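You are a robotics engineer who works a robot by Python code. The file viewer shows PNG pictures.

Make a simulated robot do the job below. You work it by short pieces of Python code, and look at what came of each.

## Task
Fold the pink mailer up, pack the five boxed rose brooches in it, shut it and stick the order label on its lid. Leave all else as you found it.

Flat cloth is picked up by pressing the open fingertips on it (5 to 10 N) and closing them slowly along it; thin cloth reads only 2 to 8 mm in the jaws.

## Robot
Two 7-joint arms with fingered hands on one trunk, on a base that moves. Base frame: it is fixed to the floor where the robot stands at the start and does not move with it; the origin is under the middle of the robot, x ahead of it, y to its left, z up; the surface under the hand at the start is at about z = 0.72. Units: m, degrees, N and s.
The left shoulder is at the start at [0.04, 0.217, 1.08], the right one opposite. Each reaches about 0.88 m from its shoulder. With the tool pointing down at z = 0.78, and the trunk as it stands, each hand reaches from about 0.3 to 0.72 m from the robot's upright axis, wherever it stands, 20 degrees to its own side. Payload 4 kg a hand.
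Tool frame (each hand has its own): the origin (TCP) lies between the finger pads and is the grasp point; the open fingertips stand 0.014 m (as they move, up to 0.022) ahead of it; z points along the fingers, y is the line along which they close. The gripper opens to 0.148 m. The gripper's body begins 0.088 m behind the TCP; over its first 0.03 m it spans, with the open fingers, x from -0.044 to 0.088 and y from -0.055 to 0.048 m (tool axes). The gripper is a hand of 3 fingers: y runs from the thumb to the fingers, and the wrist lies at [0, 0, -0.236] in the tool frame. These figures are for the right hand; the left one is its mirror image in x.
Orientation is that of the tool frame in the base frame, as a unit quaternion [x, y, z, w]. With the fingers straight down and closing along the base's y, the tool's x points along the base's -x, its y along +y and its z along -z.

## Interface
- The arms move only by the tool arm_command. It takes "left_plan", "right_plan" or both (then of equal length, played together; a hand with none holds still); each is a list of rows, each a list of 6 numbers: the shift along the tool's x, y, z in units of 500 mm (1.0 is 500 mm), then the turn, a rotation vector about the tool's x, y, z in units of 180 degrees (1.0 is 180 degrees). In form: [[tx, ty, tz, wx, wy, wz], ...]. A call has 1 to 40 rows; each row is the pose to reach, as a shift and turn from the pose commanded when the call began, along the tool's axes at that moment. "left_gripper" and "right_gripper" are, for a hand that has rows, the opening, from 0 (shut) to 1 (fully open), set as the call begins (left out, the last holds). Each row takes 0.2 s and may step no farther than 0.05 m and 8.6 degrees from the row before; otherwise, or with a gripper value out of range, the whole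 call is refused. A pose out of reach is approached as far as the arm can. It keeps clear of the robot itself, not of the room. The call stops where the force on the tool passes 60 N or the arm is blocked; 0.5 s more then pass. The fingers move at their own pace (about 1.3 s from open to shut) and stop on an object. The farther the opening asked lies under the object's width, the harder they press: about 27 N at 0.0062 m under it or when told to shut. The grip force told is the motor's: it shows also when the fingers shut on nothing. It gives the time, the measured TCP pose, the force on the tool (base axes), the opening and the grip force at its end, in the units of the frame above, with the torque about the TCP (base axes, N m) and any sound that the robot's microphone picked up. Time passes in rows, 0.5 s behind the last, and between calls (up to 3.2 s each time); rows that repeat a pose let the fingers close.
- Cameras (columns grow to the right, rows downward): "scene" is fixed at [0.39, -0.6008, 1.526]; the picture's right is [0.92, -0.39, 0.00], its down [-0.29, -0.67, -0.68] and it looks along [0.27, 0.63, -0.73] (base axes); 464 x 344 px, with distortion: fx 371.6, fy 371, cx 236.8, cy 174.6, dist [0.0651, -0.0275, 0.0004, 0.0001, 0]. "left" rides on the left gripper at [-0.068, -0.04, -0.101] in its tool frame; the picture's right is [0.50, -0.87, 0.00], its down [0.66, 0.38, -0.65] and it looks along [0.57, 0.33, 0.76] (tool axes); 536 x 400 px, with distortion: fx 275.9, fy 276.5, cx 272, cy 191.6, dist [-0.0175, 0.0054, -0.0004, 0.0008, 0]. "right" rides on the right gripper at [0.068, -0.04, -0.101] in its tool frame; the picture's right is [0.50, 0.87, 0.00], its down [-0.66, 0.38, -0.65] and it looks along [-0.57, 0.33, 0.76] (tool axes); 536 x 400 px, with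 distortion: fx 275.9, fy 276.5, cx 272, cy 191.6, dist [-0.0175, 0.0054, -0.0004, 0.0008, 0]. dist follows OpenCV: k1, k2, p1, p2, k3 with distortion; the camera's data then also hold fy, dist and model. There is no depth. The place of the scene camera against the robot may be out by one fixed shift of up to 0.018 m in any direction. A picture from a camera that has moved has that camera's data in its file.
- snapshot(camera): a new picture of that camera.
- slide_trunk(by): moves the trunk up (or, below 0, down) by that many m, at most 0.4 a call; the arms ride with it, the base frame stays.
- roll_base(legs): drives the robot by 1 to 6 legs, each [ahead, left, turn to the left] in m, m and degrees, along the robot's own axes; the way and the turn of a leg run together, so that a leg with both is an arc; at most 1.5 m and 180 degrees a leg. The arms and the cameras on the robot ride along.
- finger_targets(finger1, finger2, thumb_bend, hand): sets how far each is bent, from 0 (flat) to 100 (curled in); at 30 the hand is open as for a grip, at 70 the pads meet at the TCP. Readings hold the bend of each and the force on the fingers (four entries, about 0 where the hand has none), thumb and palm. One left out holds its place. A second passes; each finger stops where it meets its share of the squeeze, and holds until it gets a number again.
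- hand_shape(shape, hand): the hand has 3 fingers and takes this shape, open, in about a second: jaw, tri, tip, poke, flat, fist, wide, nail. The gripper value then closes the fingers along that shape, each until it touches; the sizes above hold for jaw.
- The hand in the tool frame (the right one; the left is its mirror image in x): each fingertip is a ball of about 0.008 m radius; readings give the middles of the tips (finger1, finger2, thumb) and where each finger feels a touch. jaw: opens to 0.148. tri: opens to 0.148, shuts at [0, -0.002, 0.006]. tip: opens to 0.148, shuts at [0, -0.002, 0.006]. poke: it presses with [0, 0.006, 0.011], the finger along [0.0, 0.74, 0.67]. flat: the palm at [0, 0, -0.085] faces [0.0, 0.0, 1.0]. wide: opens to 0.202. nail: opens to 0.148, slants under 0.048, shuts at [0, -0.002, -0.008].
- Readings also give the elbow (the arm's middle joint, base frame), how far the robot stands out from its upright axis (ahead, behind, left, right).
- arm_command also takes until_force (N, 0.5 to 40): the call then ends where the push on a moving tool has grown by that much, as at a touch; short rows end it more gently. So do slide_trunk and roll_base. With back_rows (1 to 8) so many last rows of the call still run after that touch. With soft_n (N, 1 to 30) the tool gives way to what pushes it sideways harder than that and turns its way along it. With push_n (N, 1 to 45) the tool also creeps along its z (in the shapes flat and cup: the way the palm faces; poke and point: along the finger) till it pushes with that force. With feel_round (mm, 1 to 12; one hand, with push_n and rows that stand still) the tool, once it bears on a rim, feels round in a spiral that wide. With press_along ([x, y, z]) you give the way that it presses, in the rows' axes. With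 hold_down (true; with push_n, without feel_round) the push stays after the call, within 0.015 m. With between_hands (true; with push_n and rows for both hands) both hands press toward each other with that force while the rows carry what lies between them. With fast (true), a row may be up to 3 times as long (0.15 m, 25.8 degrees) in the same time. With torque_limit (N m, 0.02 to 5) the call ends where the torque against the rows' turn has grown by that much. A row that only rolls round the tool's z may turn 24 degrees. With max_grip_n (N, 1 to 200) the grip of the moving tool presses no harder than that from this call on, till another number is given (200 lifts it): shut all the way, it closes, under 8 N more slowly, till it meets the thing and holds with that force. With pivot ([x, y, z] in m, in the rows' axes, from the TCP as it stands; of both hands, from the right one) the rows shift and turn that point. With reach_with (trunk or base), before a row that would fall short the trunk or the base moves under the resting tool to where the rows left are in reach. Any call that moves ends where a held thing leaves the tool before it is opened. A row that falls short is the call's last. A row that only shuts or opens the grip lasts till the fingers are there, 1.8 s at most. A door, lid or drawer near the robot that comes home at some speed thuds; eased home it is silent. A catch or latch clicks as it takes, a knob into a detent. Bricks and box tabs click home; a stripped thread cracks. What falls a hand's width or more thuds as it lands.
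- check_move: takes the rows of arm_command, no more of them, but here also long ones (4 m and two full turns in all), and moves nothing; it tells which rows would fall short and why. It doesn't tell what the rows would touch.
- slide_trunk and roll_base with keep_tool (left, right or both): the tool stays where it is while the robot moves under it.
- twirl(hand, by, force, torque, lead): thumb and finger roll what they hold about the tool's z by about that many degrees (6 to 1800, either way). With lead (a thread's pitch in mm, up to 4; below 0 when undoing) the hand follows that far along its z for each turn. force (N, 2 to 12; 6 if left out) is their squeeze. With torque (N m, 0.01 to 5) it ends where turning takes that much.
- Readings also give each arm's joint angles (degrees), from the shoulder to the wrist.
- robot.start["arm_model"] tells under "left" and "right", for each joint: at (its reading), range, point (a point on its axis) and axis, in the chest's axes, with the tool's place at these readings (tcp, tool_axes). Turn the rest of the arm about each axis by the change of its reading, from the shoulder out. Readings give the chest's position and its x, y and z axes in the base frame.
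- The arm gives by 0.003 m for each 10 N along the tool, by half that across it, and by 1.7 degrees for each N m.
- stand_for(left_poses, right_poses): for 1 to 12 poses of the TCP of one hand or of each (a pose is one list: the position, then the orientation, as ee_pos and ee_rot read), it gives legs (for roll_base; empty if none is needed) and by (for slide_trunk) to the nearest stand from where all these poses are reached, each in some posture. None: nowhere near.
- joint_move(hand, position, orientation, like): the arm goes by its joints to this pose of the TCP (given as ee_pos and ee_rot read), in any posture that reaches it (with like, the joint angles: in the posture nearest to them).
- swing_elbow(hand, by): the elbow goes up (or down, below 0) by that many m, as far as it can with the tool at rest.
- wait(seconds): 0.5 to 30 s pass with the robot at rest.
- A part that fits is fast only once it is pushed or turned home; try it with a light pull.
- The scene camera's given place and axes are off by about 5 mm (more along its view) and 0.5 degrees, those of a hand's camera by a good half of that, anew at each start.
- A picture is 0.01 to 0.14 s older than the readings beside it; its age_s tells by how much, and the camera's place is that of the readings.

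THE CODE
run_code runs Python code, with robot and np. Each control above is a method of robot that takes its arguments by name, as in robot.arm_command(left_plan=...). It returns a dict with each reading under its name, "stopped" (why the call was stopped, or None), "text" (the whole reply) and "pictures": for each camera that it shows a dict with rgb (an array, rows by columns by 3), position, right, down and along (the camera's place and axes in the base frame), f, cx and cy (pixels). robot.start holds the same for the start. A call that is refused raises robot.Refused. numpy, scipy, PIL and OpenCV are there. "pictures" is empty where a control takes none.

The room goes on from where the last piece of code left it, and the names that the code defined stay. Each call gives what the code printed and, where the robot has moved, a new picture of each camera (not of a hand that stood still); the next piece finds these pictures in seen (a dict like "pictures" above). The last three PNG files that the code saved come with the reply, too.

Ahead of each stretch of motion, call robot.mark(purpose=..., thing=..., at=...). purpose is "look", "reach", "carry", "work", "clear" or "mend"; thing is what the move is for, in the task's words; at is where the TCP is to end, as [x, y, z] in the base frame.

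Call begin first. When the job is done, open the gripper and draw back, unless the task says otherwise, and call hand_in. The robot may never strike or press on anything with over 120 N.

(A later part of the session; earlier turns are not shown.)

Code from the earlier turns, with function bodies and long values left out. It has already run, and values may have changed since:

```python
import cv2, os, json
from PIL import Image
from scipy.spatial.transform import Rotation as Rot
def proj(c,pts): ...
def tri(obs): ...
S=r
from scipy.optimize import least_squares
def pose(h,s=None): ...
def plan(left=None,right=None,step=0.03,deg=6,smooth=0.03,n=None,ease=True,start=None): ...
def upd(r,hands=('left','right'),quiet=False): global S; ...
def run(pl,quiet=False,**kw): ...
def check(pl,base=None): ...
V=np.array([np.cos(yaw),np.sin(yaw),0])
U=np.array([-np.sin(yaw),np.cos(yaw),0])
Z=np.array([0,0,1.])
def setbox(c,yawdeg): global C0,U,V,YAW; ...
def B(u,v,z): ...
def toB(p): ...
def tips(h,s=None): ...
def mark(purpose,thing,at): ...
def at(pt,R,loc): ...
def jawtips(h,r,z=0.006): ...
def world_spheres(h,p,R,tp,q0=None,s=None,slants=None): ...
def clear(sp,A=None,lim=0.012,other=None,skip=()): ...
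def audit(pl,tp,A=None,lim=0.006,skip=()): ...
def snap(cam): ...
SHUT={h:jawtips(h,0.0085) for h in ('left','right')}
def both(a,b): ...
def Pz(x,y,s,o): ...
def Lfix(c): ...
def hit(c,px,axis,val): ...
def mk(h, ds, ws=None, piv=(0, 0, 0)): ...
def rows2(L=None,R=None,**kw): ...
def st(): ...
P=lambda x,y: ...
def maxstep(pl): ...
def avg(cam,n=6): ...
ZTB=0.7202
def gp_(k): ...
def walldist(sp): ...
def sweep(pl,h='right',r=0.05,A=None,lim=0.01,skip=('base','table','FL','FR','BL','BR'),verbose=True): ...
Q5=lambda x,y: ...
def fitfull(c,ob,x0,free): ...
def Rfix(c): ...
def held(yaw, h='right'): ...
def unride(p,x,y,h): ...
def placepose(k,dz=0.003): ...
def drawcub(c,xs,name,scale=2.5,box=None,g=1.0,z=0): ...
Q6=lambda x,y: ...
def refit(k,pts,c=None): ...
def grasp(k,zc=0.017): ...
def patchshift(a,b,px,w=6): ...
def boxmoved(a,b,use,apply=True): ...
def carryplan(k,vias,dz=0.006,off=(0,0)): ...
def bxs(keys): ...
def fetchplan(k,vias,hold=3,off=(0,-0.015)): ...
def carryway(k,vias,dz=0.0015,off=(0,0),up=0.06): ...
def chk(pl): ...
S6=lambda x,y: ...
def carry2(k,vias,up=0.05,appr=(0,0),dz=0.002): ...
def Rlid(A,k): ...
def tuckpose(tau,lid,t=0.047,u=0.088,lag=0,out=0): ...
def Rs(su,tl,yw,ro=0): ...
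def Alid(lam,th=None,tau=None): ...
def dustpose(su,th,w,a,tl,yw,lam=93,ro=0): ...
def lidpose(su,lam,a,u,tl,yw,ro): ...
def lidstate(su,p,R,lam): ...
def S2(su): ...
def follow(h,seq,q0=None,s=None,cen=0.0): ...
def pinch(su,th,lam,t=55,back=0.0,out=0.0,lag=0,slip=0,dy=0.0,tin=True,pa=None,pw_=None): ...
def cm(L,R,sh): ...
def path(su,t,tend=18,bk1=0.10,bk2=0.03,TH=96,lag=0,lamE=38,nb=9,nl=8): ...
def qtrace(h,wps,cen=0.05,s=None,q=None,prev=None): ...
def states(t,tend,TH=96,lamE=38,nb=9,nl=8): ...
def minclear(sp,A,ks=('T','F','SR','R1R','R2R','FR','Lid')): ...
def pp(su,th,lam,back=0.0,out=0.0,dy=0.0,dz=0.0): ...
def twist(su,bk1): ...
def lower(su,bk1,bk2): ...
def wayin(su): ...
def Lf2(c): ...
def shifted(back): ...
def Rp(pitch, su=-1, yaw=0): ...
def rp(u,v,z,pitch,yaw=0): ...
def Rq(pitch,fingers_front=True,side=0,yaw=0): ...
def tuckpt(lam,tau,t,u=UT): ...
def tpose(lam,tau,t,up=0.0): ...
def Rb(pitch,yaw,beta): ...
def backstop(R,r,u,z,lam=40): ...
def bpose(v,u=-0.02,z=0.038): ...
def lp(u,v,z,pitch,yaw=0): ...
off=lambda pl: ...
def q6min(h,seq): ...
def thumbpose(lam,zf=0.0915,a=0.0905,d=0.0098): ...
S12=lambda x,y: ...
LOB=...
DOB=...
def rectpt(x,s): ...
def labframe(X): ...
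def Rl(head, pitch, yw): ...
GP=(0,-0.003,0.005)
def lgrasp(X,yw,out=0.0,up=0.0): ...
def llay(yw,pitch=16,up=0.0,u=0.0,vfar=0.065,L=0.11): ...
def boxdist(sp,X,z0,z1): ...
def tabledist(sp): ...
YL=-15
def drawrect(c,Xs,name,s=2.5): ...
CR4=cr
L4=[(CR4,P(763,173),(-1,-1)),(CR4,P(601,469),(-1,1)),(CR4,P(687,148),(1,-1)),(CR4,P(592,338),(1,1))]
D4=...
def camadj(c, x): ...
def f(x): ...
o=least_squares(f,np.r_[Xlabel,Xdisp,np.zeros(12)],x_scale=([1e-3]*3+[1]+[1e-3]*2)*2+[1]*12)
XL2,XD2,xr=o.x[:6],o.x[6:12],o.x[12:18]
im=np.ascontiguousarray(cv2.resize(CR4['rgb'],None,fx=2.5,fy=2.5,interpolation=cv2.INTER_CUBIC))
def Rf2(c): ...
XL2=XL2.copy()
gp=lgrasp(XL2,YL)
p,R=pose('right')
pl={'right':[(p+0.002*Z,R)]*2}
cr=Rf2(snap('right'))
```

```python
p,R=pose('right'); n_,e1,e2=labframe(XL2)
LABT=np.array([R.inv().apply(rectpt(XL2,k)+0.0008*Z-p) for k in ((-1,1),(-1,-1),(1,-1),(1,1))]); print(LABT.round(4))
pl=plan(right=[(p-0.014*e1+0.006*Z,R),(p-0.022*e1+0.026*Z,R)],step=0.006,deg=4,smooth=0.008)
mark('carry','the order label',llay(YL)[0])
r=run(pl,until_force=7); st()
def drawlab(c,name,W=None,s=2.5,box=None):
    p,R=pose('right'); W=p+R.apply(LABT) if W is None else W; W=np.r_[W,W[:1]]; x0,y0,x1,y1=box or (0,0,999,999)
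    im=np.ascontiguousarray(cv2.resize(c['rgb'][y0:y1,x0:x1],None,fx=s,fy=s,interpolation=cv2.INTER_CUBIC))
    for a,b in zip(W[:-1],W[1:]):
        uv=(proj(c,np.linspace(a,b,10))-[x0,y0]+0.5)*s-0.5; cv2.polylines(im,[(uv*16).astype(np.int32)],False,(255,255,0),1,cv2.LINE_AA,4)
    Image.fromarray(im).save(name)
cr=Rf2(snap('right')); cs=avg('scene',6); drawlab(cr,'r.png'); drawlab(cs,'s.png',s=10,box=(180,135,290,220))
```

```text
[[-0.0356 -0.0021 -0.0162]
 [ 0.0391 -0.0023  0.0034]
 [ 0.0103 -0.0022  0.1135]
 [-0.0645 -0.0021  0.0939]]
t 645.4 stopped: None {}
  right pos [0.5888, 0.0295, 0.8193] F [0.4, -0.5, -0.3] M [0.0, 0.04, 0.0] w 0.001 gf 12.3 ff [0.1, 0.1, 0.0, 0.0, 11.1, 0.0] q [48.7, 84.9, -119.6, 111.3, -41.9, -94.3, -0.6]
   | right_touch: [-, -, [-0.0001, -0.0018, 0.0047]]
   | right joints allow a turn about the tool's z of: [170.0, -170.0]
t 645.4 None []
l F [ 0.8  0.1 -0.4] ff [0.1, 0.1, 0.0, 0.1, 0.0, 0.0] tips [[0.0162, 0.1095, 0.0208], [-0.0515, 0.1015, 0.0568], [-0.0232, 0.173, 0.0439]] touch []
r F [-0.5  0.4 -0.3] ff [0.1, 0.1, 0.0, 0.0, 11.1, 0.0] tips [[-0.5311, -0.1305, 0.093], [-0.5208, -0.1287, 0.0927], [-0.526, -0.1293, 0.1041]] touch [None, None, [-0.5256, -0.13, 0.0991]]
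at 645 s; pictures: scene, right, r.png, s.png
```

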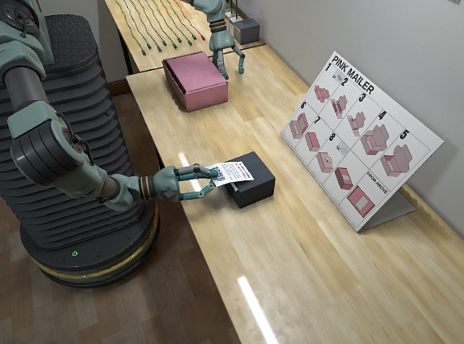

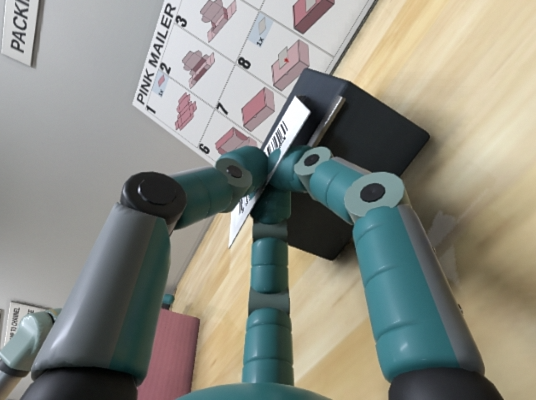

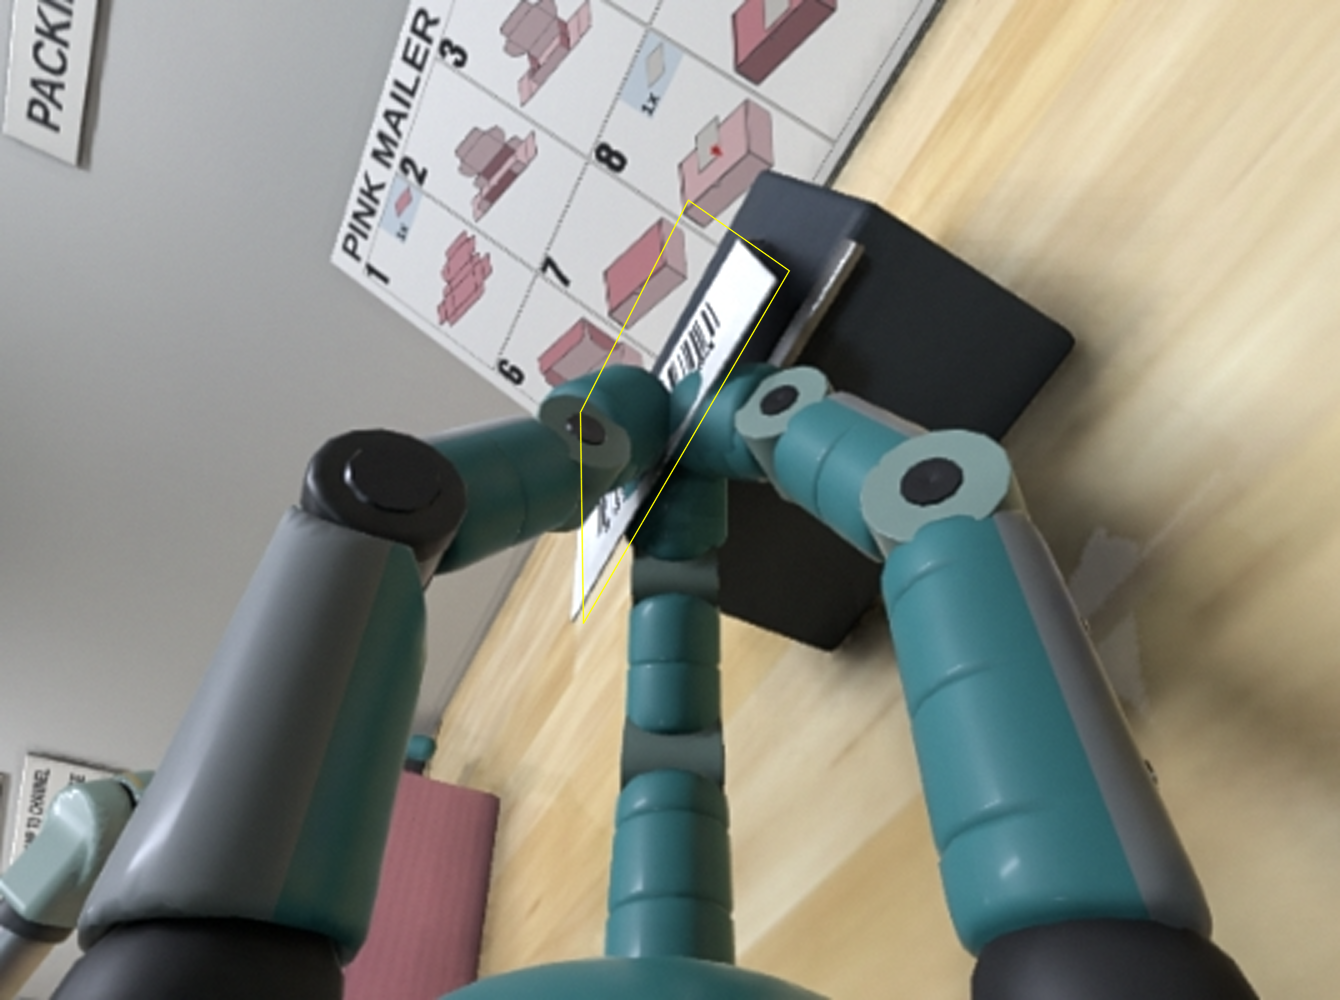

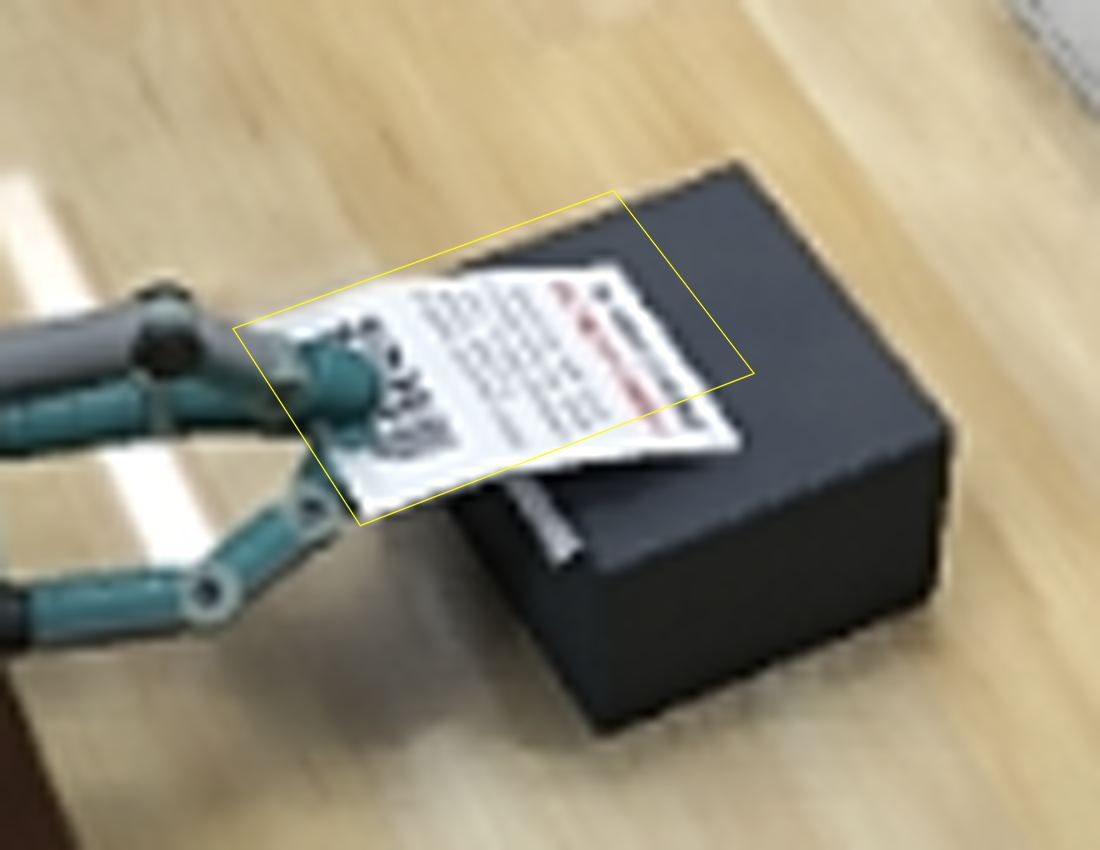

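```python
p,R=pose('right')
hov=at(B(0,-0.045,0.0772+0.085),Rl(YAW,0,YL),GP)
wr=[(p+np.array([0.0,0.012,0.055]),R),(np.array([0.615,0.16,0.893]),Rl(4,0,YL)),(np.array([0.655,0.40,0.893]),Rl(2,0,YL)),hov]
pl_,Rl_=pose('left'); F1L=np.array(S['left_fingertips'][0])
wl=[(pl_+0.005*V+0.02*Z,Rl_),at(B(0.004+0.004,0.112,0.112),Rl_,F1L)]
a=plan(right=wr,step=0.028,deg=5,smooth=0.05)['right']; b=plan(left=wl,step=0.012,deg=5,smooth=0.01)['left']
b=[(pl_,Rl_)]*(len(a)-len(b)-3)+b
pl=both(b,a); print(len(a),maxstep(pl)); check(pl)
q=np.array(S['right_joint angles'])
for i,(p_,R_) in enumerate(a):
    sp=world_spheres('right',p_,R_,SHUT['right'],q); q=sp[3]
    if i%3==0 or i==len(a)-1: print(i,p_.round(3),q.round(0),boxdist(sp,XD2,ZTB,0.796),tabledist(sp),clear(sp,None,0.015,other=world_spheres('left',*b[min(i,len(b)-1)],np.array(S['left_fingertips'])),skip=('table',)))
```

```text
21 {'left': (np.float64(0.0151), np.float64(0.0)), 'right': (np.float64(0.0366), np.float64(0.36))}
every row is in reach
left fingertips at the last pose, as now bent (base frame): [[0.827, 0.569, 0.834], [0.82, 0.5, 0.87], [0.89, 0.531, 0.857]]
right fingertips at the last pose, as now bent (base frame): [[0.668, 0.55, 0.877], [0.67, 0.561, 0.877], [0.669, 0.556, 0.888]]
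0 [0.589 0.033 0.837] [  51.   87. -119.  114.  -43.  -91.   -4.] (0.0478, 'f2-tip') (0.0776, 'palm') 
3 [0.596 0.074 0.878] [  54.   89. -116.  126.  -38.  -90.  -16.] (0.0755, 'f2-tip') (0.1181, 'body') 
6 [0.613 0.154 0.891] [  54.   79. -114.  136.  -23. -106.  -26.] (0.096, 'f1-mid') (0.1304, 'body') 
9 [0.631 0.257 0.893] [  48.   59. -105.  141.   -5. -129.  -32.] (0.1554, 'f1-prox') (0.1263, 'wrist') 
12 [0.649 0.363 0.893] [  42.   38.  -94.  137.    5. -144.  -38.] (0.1461, 'elbow') (0.1032, 'elbow') 
15 [0.657 0.454 0.889] [  40.   21.  -90.  127.    8. -150.  -41.] (0.1552, 'elbow') (0.0593, 'elbow') 
18 [0.66  0.521 0.884] [  39.   10.  -89.  117.    8. -151.  -42.] (0.1979, 'elbow') (0.0461, 'elbow') 
20 [0.662 0.557 0.881] [  39.    4.  -89.  111.    8. -151.  -42.] (0.2264, 'elbow') (0.0449, 'elbow')
at 645 s; pictures: scene
```

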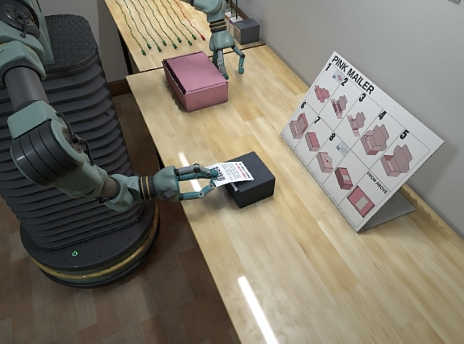

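```python
def lpose(v,h,pitch,u=0.0): return at(B(u,v,0.0772+h),Rl(YAW,pitch,YL),(0,-0.002,0.005))
later=[lpose(-0.035,0.05,10),lpose(-0.037,0.022,20),lpose(-0.075,0.024,20),lpose(-0.09,0.06,20)]
print(chk({'right':a[::2]+[a[-1]]+later}))
for p_,R_ in later:
    sp=world_spheres('right',p_,R_,SHUT['right'],q); q=sp[3]; print(q.round(0),tabledist(sp),clear(sp,None,0.015,skip=('table',)))
```

```text
right hand would fall short: row 16 (row 16: the arm would meet the robot's body; short by 0.017 m and 0.0 degrees; the last pose is in reach with the
[  38.    4.  -85.  110.   15. -148.  -45.] (0.042, 'elbow') 
[  36.    4.  -80.  111.   22. -148.  -49.] (0.0371, 'elbow') f2-prox:F=5 f2-mid:Lid=6 f2-mid:F=6 f2-mid:T=7 f2-tip:Lid=7 f2-prox:Lid=7 f2-prox:T=8 f1-tip:Lid=8 f1-mid:Lid=11 f1-mid:T=12 f1-mid:F=12 f2-tip:T=12 f1-tip:T=12 f1-prox:F=13
[  30.    3.  -80.  116.   20. -154.  -49.] (0.0327, 'elbow') f2-tip:F=11 f2-tip:Lid=11 f2-tip:T=11 f1-tip:F=13 f2-mid:F=13 f1-tip:Lid=14 f1-tip:T=14
[  28.   -0.  -77.  122.   20. -161.  -53.] (0.0361, 'elbow')
at 645 s; pictures: scene
```

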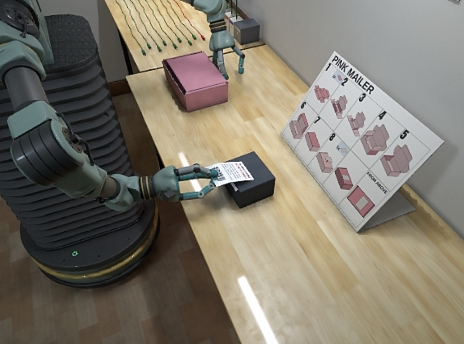

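```python
mark('carry','the order label',lpose(-0.037,0.022,20)[0])
r=run(pl); st(); print(S['right_elbow'])
cl=Lf2(Lfix(avg('left',3))); cr=Rf2(avg('right',3)); cs=avg('scene',8)
drawlab(cr,'r.png'); drawlab(cl,'l.png'); drawlab(cs,'s.png',s=10,box=(140,15,250,120))
```

```text
t 650.2 stopped: None {}
  left pos [0.8439, 0.5377, 0.8577] F [1.5, -0.4, -0.3] M [0.0, 0.01, -0.01] w 0.0742 gf 0.0 ff [0.0, 0.0, 0.0, 0.0, 0.0, 0.1] q [88.0, 8.4, -98.3, 48.4, 136.6, -74.3, -130.7]
  right pos [0.6664, 0.5582, 0.8838] F [0.6, 0.5, 0.9] M [0.0, 0.01, -0.01] w 0.001 gf 11.6 ff [0.0, 0.1, 0.1, 0.1, 11.0, 0.0] q [35.9, 4.4, -85.5, 112.4, -2.4, -143.2, -52.1]
   | right_touch: [-, -, [-0.0006, -0.0027, 0.0054]]
   | left joints allow a turn about the tool's z of: [50.0, -310.0]
   | right joints allow a turn about the tool's z of: [40.0, -140.0]
t 650.2 None []
l F [-0.4  1.5 -0.3] ff [0.0, 0.0, 0.0, 0.0, 0.0, 0.1] tips [[0.0101, 0.1134, 0.1107], [-0.0576, 0.1053, 0.1467], [-0.0293, 0.1769, 0.1338]] touch []
r F [0.5 0.6 0.9] ff [0.0, 0.1, 0.1, 0.1, 11.0, 0.0] tips [[-0.0045, -0.0419, 0.1575], [0.0056, -0.0393, 0.1572], [0.0005, -0.0403, 0.1686]] touch [None, None, [0.0013, -0.0402, 0.1645]]
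[0.4511, 0.3412, 0.8254]
at 650 s; pictures: scene, right, left, r.png, l.png, s.png
```

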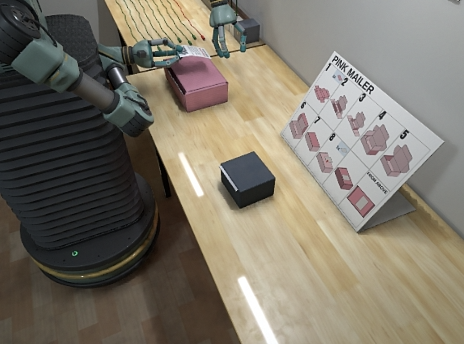

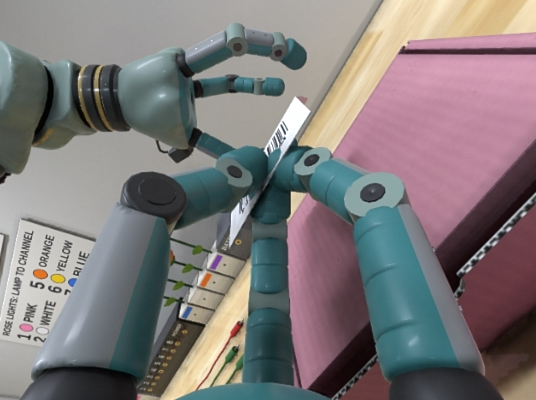

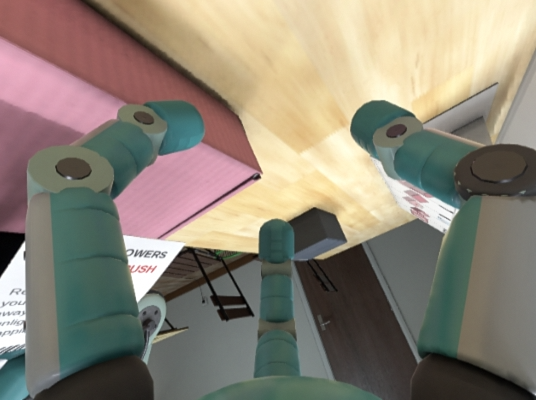

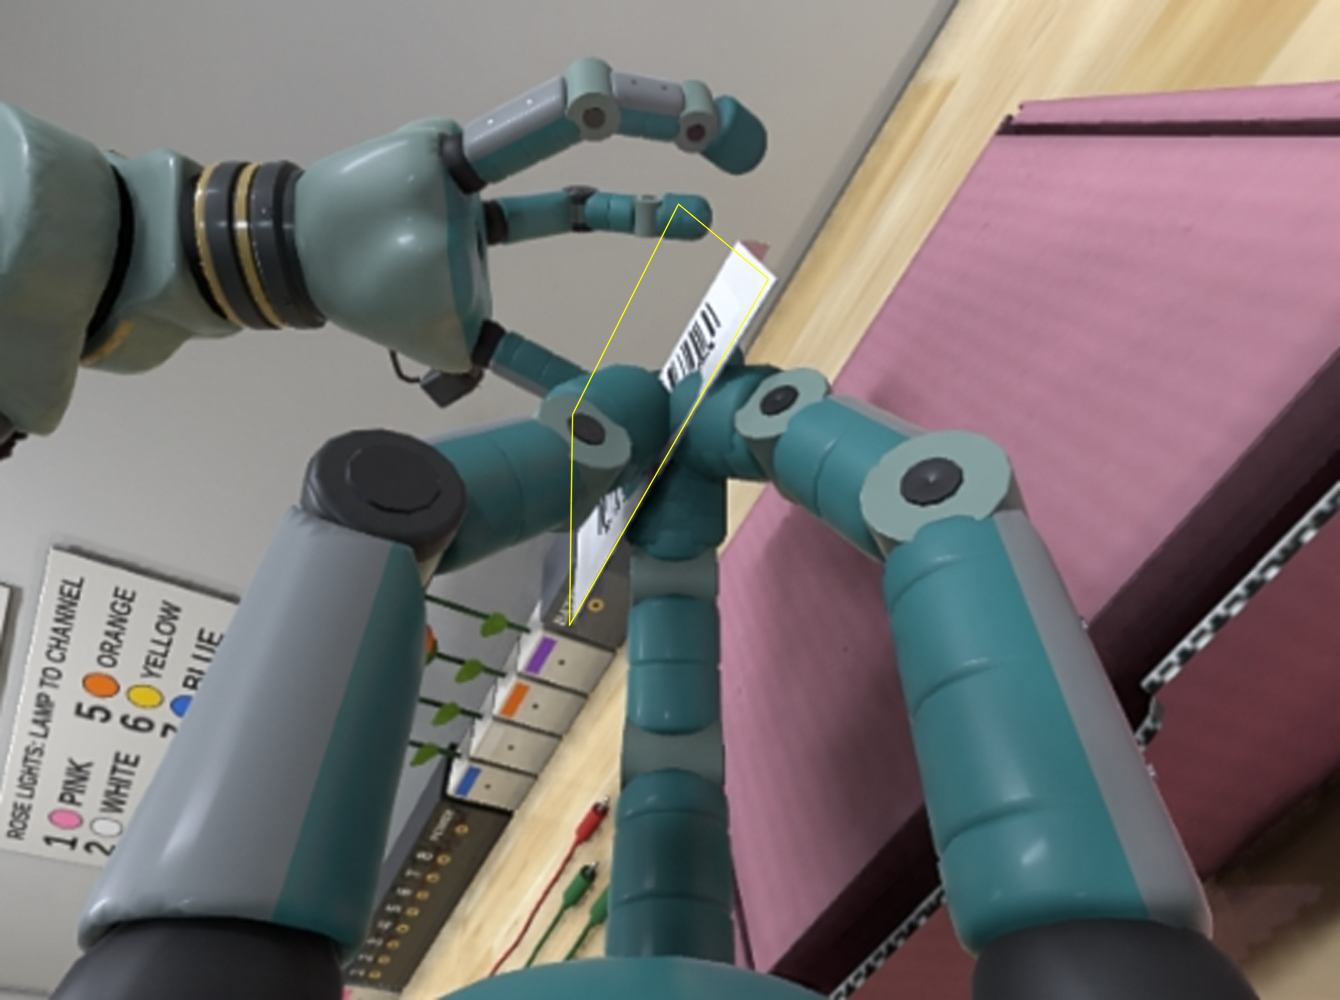

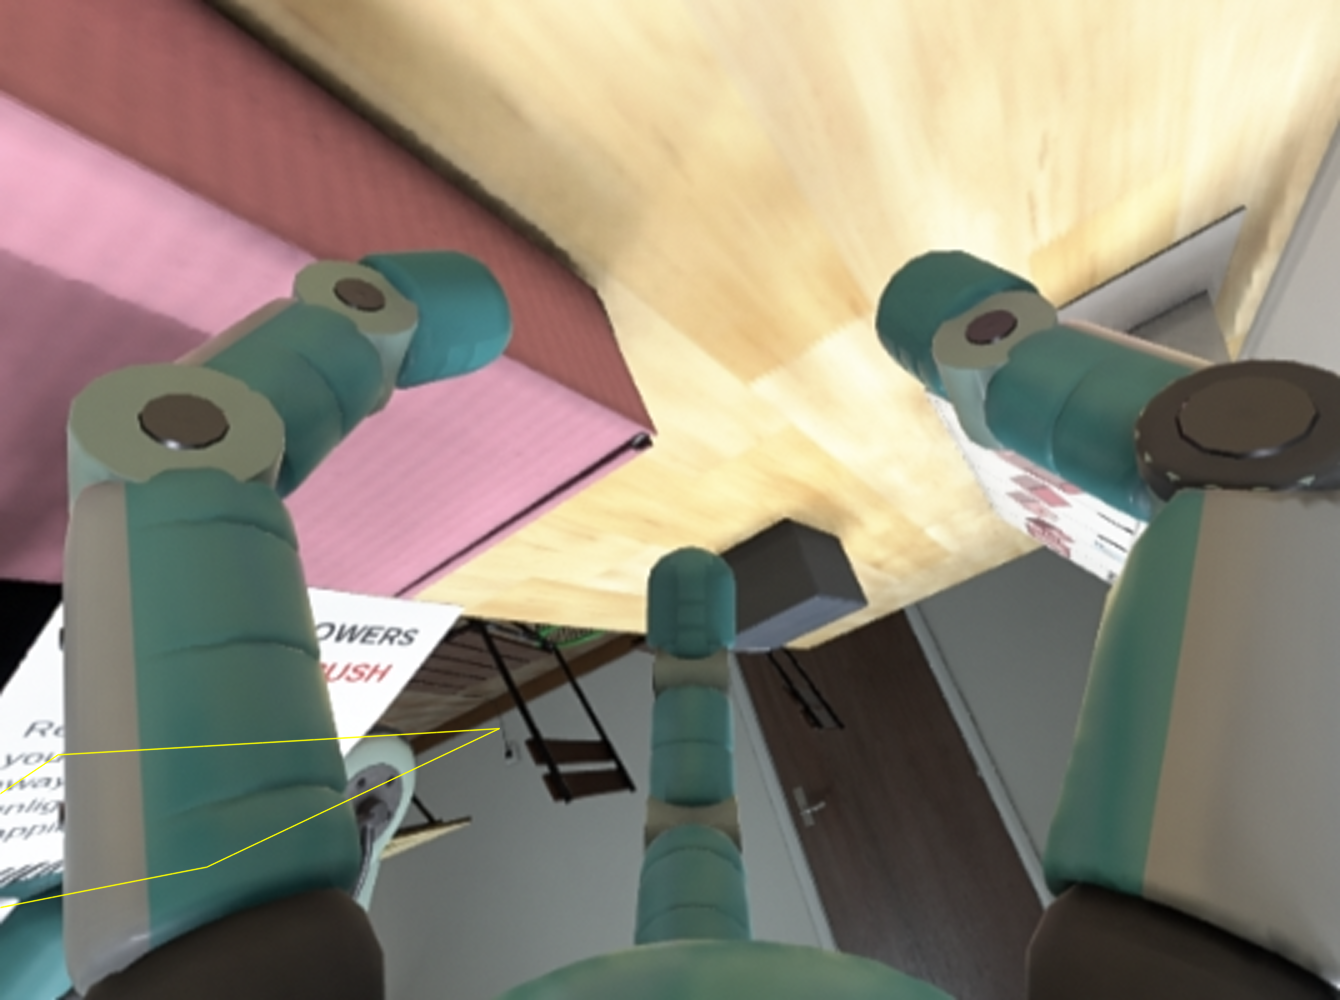

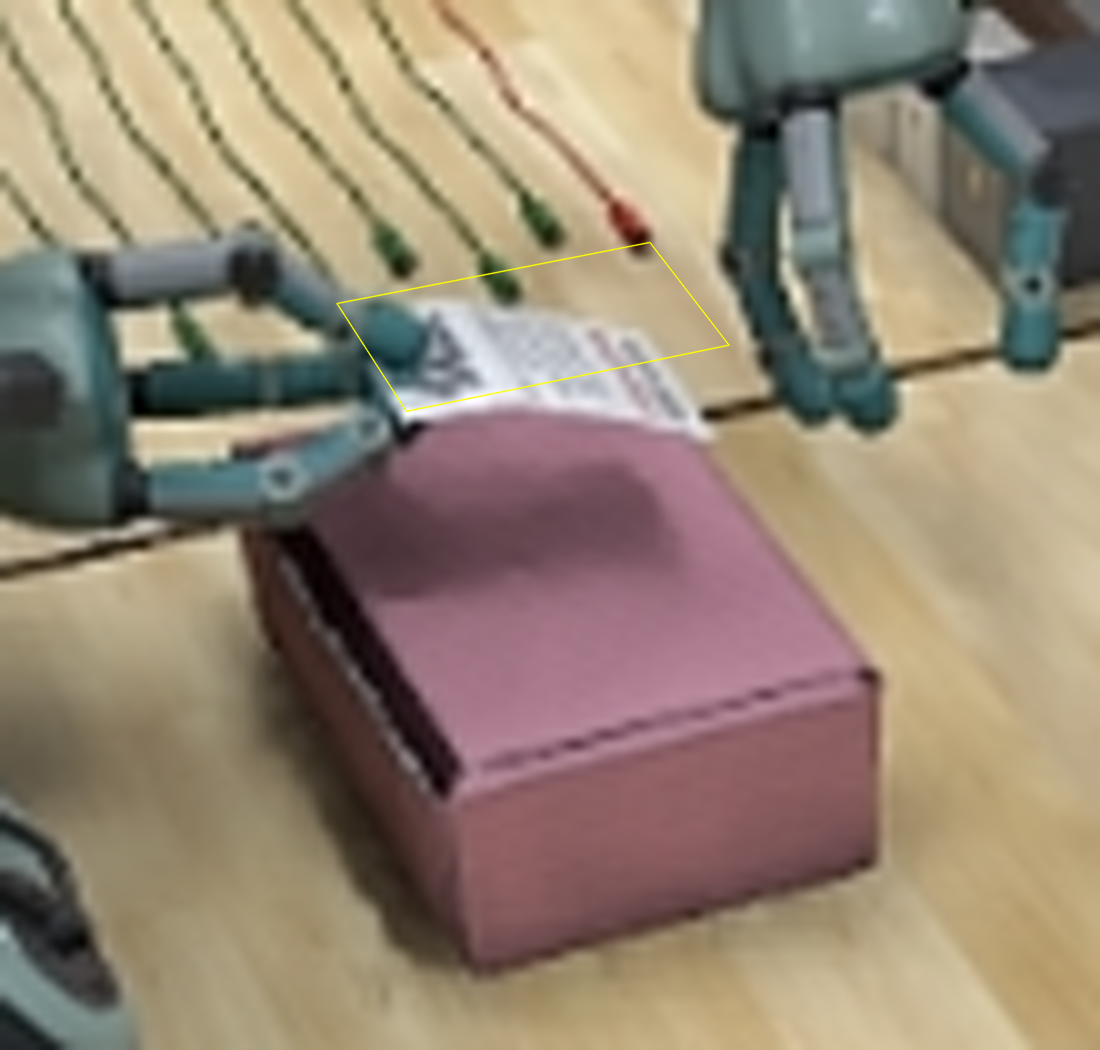

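```python
S10=lambda x,y:Pz(x,y,10,(140,15))
o=tri([(cs,S10(714,438)),(cl,P(465,607)),(cr,P(770,245))]); print(o)
fr=o[0] if isinstance(o,tuple) else o; print('far right',toB(fr).round(4))
p,R=pose('right'); print('straight',toB(p+R.apply(LABT)).round(4))
o2=tri([(cs,S10(520,408)),(cr,P(738,241))]); print('first bend',toB(o2[0] if isinstance(o2,tuple) else o2).round(4))
for nm,c,px in (('lid FR scene',cs,S10(466,770)),('lid RR scene',cs,S10(866,666)),('lid FL scene',cs,S10(283,447)),('lid RR R',cr,P(997,135)),('lid FL R',cr,P(772,975)),('lid RL R',cr,P(720,556)),('lid RR L',cl,P(641,432))):
    print(nm,hit(c,px,2,0.0772))
print('lid front edge R',hit(cr,P(1340,345),2,0.0772),hit(cr,P(1095,620),2,0.0772),hit(cr,P(920,815),2,0.0772))
```

```text
(array([0.767 , 0.5177, 0.8552]), [0.0007624635036097139, 0.0007996659819783312, 0.0007523247227033292])
far right [-0.0406  0.0541  0.1332]
straight [[ 0.0407 -0.052   0.1637]
 [-0.0366 -0.0524  0.1643]
 [-0.0373  0.0614  0.1642]
 [ 0.04    0.0618  0.1636]]
first bend [-0.0391 -0.014   0.1601]
lid FR scene [-0.1137 -0.0664  0.0772]
lid RR scene [-0.109   0.0805  0.0772]
lid FL scene [ 0.106  -0.063   0.0772]
lid RR R [-0.1068  0.0768  0.0772]
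lid FL R [ 0.1065 -0.0726  0.0772]
lid RL R [0.077  0.0774 0.0772]
lid RR L [-0.1017  0.0863  0.0772]
lid front edge R [-0.0735 -0.0682  0.0772] [-0.0129 -0.0698  0.0772] [ 0.0444 -0.0714  0.0772]
at 650 s; pictures: none, as the robot has not moved
```

```python
UL=-0.003
wr=[lpose(-0.0275,0.056,7,UL),lpose(-0.0265,0.0435,8,UL),lpose(-0.0305,0.033,12,UL),lpose(-0.033,0.026,16,UL),lpose(-0.034,0.022,18.5,UL)]
pl=plan(right=wr,step=0.007,deg=2.5,smooth=0.006); print(len(pl['right']),chk(pl))
audit(pl,{'right':np.array(S['right_fingertips'])},lim=0.007)
print(clear(world_spheres('right',*wr[-1],jawtips('right',0.015)),None,0.01,skip=('table',)))
```

```text
11 every row is in reach
audit 11 rows:
  8 r: f2-prox:Lid=7
  9 r: f2-prox:Lid=6 f2-prox:T=6 f2-mid:Lid=7
  10 r: f2-prox:Lid=5 f2-prox:T=5 f2-mid:Lid=5 f2-prox:F=6 f2-mid:T=6
f2-mid:Lid=2 f2-prox:Lid=3 f2-prox:T=3 f2-mid:T=3 f2-prox:F=3 f2-tip:Lid=3 f2-mid:F=5 f1-tip:Lid=5 f1-mid:Lid=8 f1-mid:F=9 f1-mid:T=9 f1-prox:F=9 f1-tip:T=9
at 650 s; pictures: scene
```

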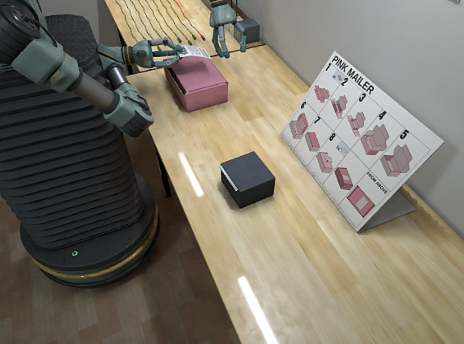

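```python
wr=[lpose(-0.0275,0.056,7,UL),lpose(-0.0262,0.045,9,UL),lpose(-0.030,0.034,14,UL),lpose(-0.033,0.026,20,UL)]
pl=plan(right=wr,step=0.007,deg=2.5,smooth=0.006); print(len(pl['right']),chk(pl))
r=run(pl); st(); print(S['right_elbow'])
cl=Lf2(Lfix(avg('left',3))); cr=Rf2(avg('right',3)); cs=avg('scene',8)
GOAL=np.array([B(UL+su*0.0387,v,0.0775) for su,v in ((1,-0.049),(-1,-0.049),(-1,0.065),(1,0.065))])
drawlab(cr,'r.png',GOAL); drawlab(cl,'l.png',GOAL); drawlab(cs,'s.png',GOAL,s=10,box=(140,15,250,120))
```

```text
11 every row is in reach
t 653.5 stopped: None {}
  right pos [0.6718, 0.5537, 0.8214] F [-0.1, 0.6, 0.0] M [-0.01, -0.02, 0.02] w 0.001 gf 12.3 ff [0.0, 0.1, 0.1, 0.0, 11.1, 0.0] q [31.0, 3.4, -75.4, 112.7, 11.4, -141.0, -59.8]
   | right_touch: [-, -, [-0.0005, -0.0018, 0.0055]]
   | right joints allow a turn about the tool's z of: [20.0, -140.0]
t 653.5 None []
l F [ 0.  -0.3  0.3] ff [0.0, 0.0, 0.0, 0.0, 0.0, 0.0] tips [[0.0101, 0.1133, 0.1108], [-0.0576, 0.1052, 0.1468], [-0.0293, 0.1768, 0.1339]] touch []
r F [ 0.6 -0.1  0. ] ff [0.0, 0.1, 0.1, 0.0, 11.1, 0.0] tips [[-0.0093, -0.0401, 0.0952], [0.001, -0.0359, 0.093], [-0.0042, -0.033, 0.104]] touch [None, None, [-0.0035, -0.0345, 0.0993]]
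[0.4274, 0.35, 0.8138]
at 654 s; pictures: scene, right, r.png, l.png, s.png
```

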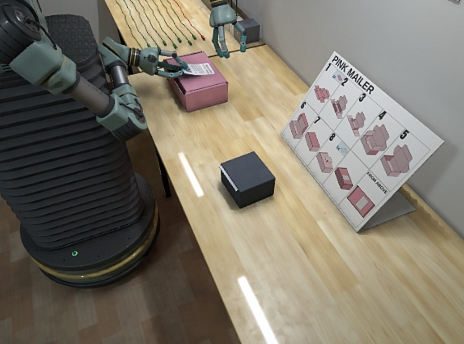

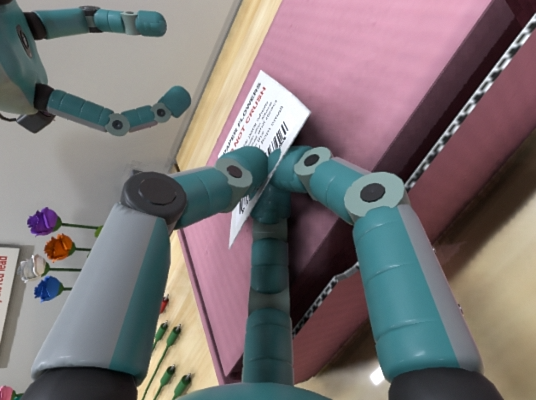

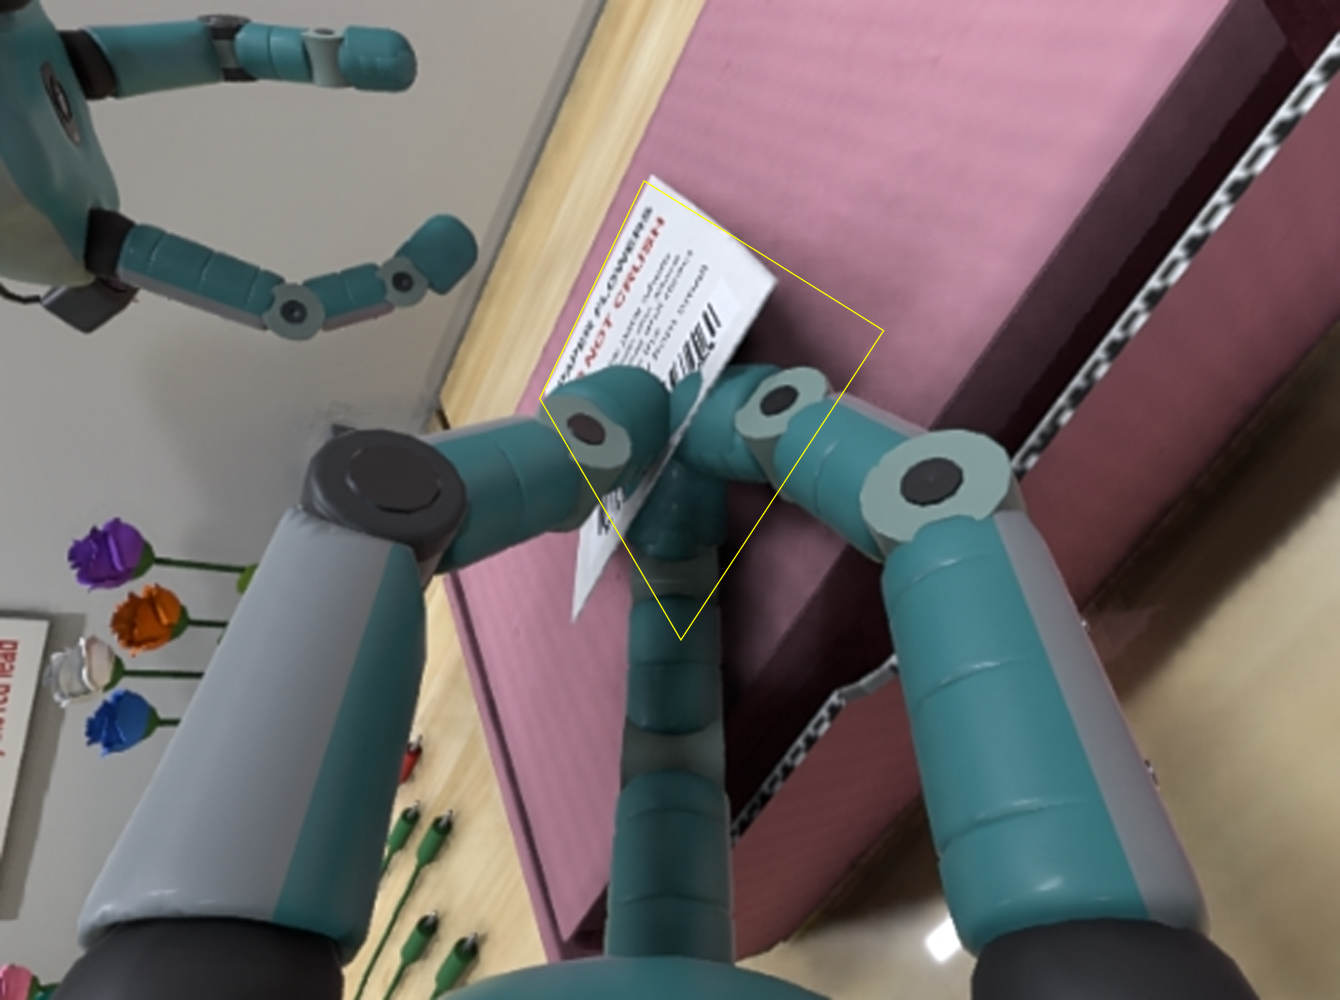

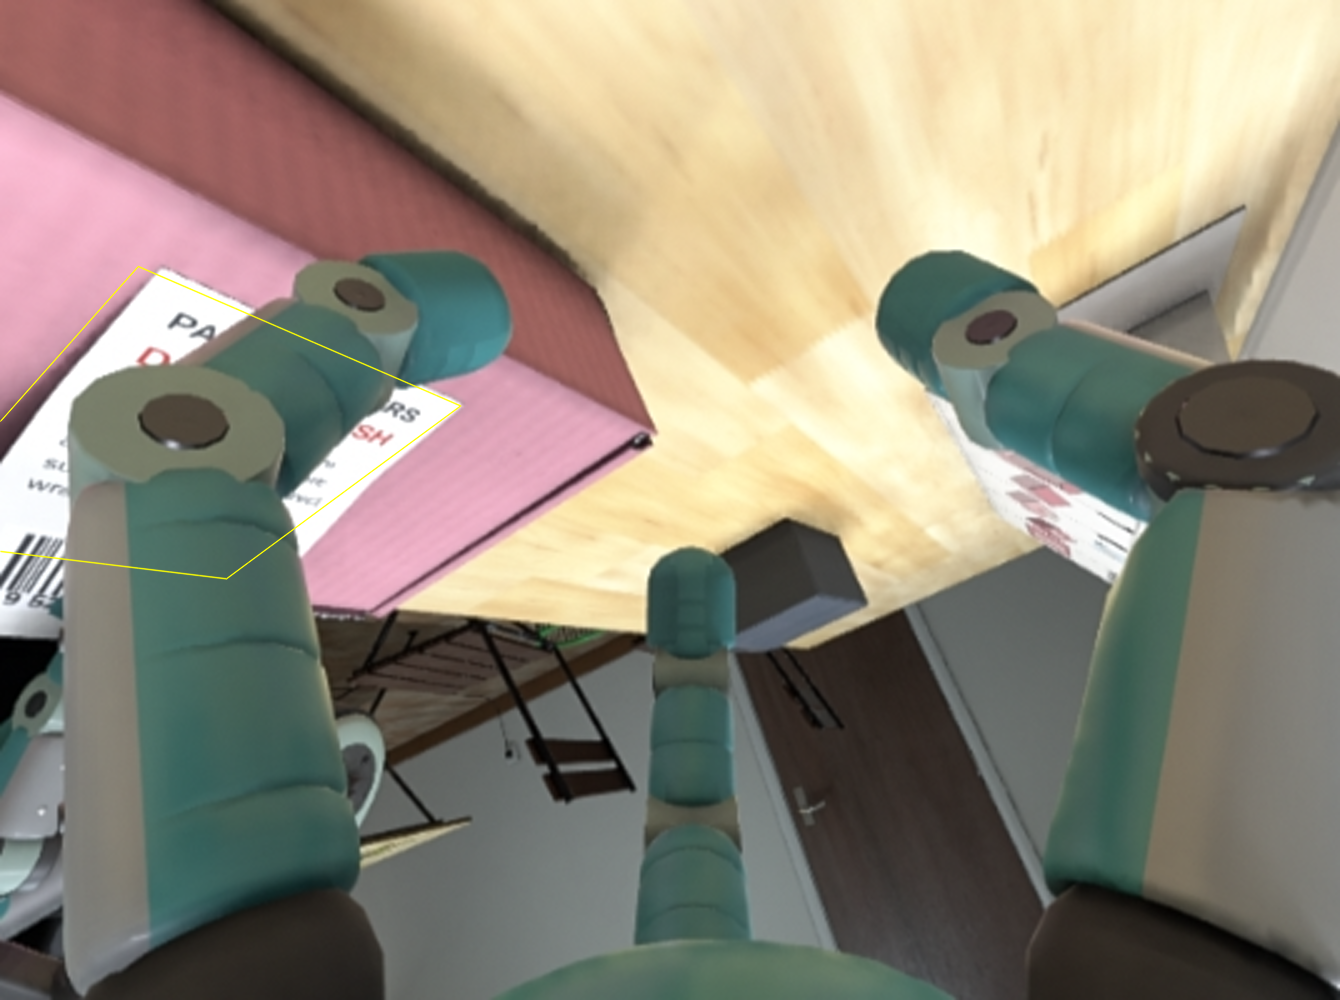

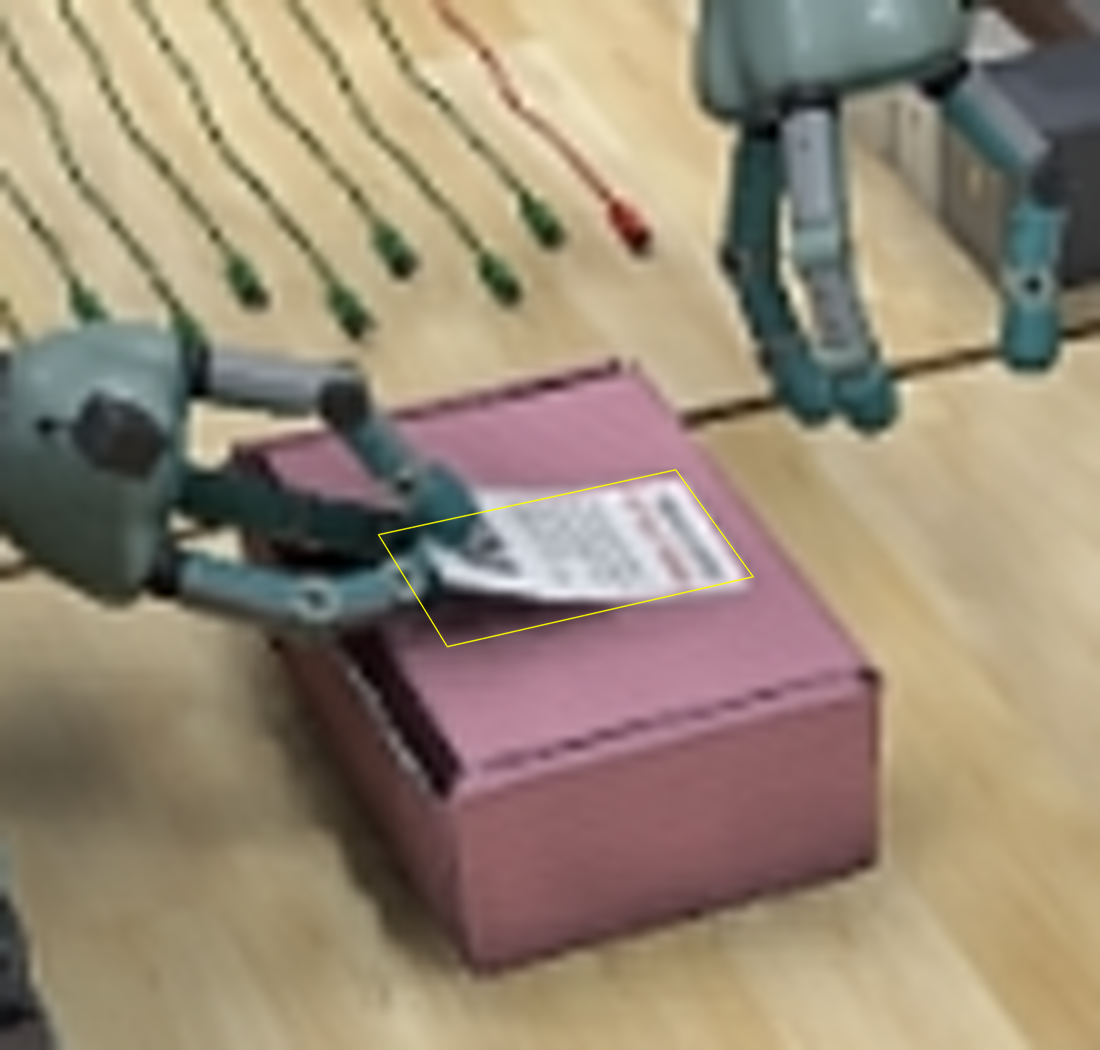

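```python
pl_,Rl_=pose('left'); F1L=np.array(S['left_fingertips'][0])
def pat(v,z,u=UL): return at(B(u+0.004,v,z),Rl_,F1L)
pl=plan(left=[pat(0.062,0.104),pat(0.048,0.094)],step=0.014,deg=5,smooth=0.01); pl['left']+= [pat(0.048,z) for z in (0.090,0.087,0.085,0.085)]
audit(pl,{'left':np.array(S['left_fingertips'])},lim=0.004)
mark('work','the order label',pl['left'][-1][0])
r=run(pl); st()
```

```text
audit 9 rows:
  6 l: f1-tip:Lid=1
  7 l: f1-tip:Lid=-1
  8 l: f1-tip:Lid=-1
t 656.1 stopped: None {}
  left pos [0.7786, 0.5245, 0.8337] F [-0.6, -0.1, -0.6] M [0.0, 0.0, -0.01] w 0.0742 gf 0.1 ff [0.3, 0.0, 0.1, 0.1, 0.0, 0.1] q [89.0, 15.6, -104.0, 72.9, 125.5, -60.6, -118.7]
   | left_touch: [[-0.0416, 0.0179, 0.0145], -, -]
   | right_touch: [-, -, [-0.0001, -0.0023, 0.0051]]
   | left joints allow a turn about the tool's z of: [60.0, -320.0]
t 656.1 None []
l F [-0.1 -0.6 -0.6] ff [0.3, 0.0, 0.1, 0.1, 0.0, 0.1] tips [[-0.0016, 0.0478, 0.0868], [-0.0694, 0.0398, 0.1226], [-0.0411, 0.1113, 0.1099]] touch [[-0.0029, 0.0531, 0.0782], None, None]
r F [-0.3 -0.5 -0.3] ff [0.0, 0.0, 0.1, 0.0, 11.1, 0.0] tips [[-0.009, -0.0397, 0.095], [0.0013, -0.0356, 0.0928], [-0.0039, -0.0327, 0.1038]] touch [None, None, [-0.0035, -0.0345, 0.0997]]
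at 656 s; pictures: scene, left
```

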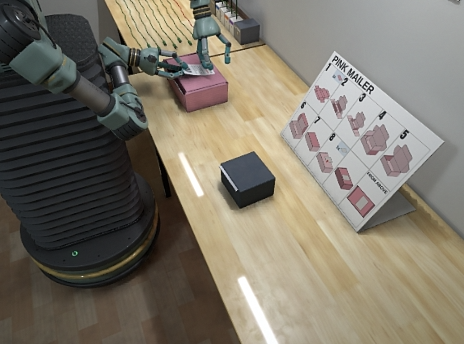

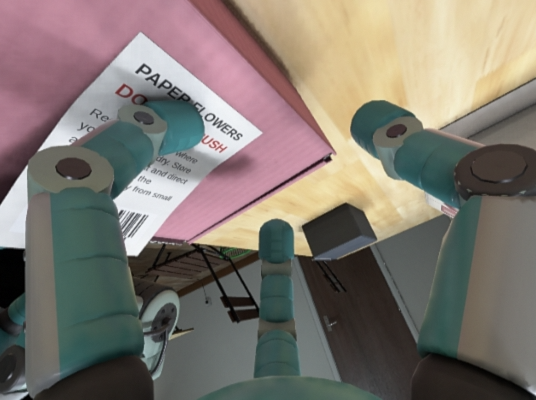

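```python
r=rows2(L=mk('left',[(0,0,-0.0015),(0,0,-0.003),(0,0,-0.003)])); st()
```

```text
t 657.1 None []
l F [-0.1 -1.   3.4] ff [3.4, 0.1, 0.1, 0.0, 0.0, 0.0] tips [[-0.0023, 0.0472, 0.0865], [-0.0694, 0.0398, 0.1219], [-0.041, 0.1113, 0.1089]] touch [[-0.0043, 0.0526, 0.0771], None, None]
r F [-0.4 -0.1 -0.7] ff [0.0, 0.1, 0.0, 0.0, 11.0, 0.0] tips [[-0.0089, -0.0398, 0.095], [0.0014, -0.0357, 0.0928], [-0.0038, -0.0328, 0.1038]] touch [None, None, [-0.0038, -0.0349, 0.0998]]
at 657 s; pictures: scene
```

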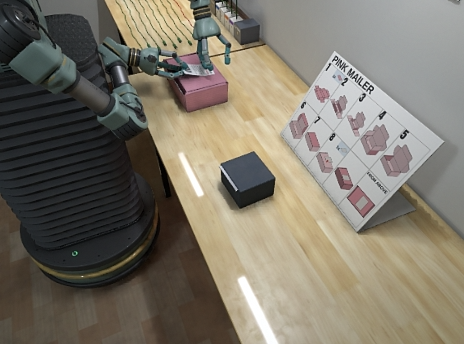

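```python
mark('clear','the order label',pose('right')[0]-0.036*V)
r=rows2(L=mk('left',[(0,0,-0.0015),(0,0,-0.003),(0,0,-0.003)]),R=[[0]*6]*3,right_gripper=0.085); st(); print(S['right_gripper_width'])
if S['right_gripper_width']>0.009 and not r['stopped']:
    p,R=pose('right'); pl=plan(right=[(p-0.036*V+0.002*Z-0.004*U,R)],step=0.007,deg=3)
    print(chk(pl)); r=run(pl); st()
cl=Lf2(Lfix(avg('left',3))); cr=Rf2(avg('right',3)); cs=avg('scene',8)
drawlab(cr,'r.png',GOAL); drawlab(cl,'l.png',GOAL); drawlab(cs,'s.png',GOAL,s=10,box=(140,15,250,120))
```

```text
t 658.4 None []
l F [ 1.  -0.2  7.3] ff [7.8, 0.0, 0.1, 0.0, 0.0, 0.0] tips [[-0.0021, 0.0489, 0.0867], [-0.0694, 0.0402, 0.1212], [-0.0409, 0.1117, 0.1083]] touch [[-0.0041, 0.0526, 0.0769], None, None]
r F [-3.8 -0.8 -0.1] ff [0.0, 1.3, 0.0, 0.0, 0.1, 0.1] tips [[-0.0186, -0.0394, 0.0928], [0.0042, -0.0336, 0.0914], [-0.0066, -0.0293, 0.1126]] touch [None, [0.0221, -0.0463, 0.0778], None]
0.0127
every row is in reach
t 660.8 stopped: None {}
  right pos [0.6357, 0.5502, 0.8251] F [-0.4, -0.4, -0.6] M [-0.01, 0.01, 0.02] w 0.0126 gf 0.0 ff [0.1, 0.0, 0.0, 0.0, 0.1, 0.0] q [29.0, 3.9, -79.0, 117.6, 16.0, -151.4, -52.6]
   | left_touch: [[-0.0407, 0.0174, 0.0136], -, -]
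   | right joints allow a turn about the tool's z of: [0.0, -130.0]
t 660.8 None []
l F [-1.  -0.5  9. ] ff [9.1, 0.0, 0.1, 0.1, 0.0, 0.0] tips [[-0.0007, 0.0505, 0.0858], [-0.0703, 0.0413, 0.1207], [-0.0421, 0.1129, 0.1077]] touch [[-0.0041, 0.055, 0.0777], None, None]
r F [-0.4 -0.4 -0.6] ff [0.1, 0.0, 0.0, 0.0, 0.1, 0.0] tips [[-0.0187, -0.0766, 0.0956], [0.0052, -0.0706, 0.0927], [-0.0067, -0.0664, 0.1153]] touch []
at 661 s; pictures: scene, right, r.png, l.png, s.png
```

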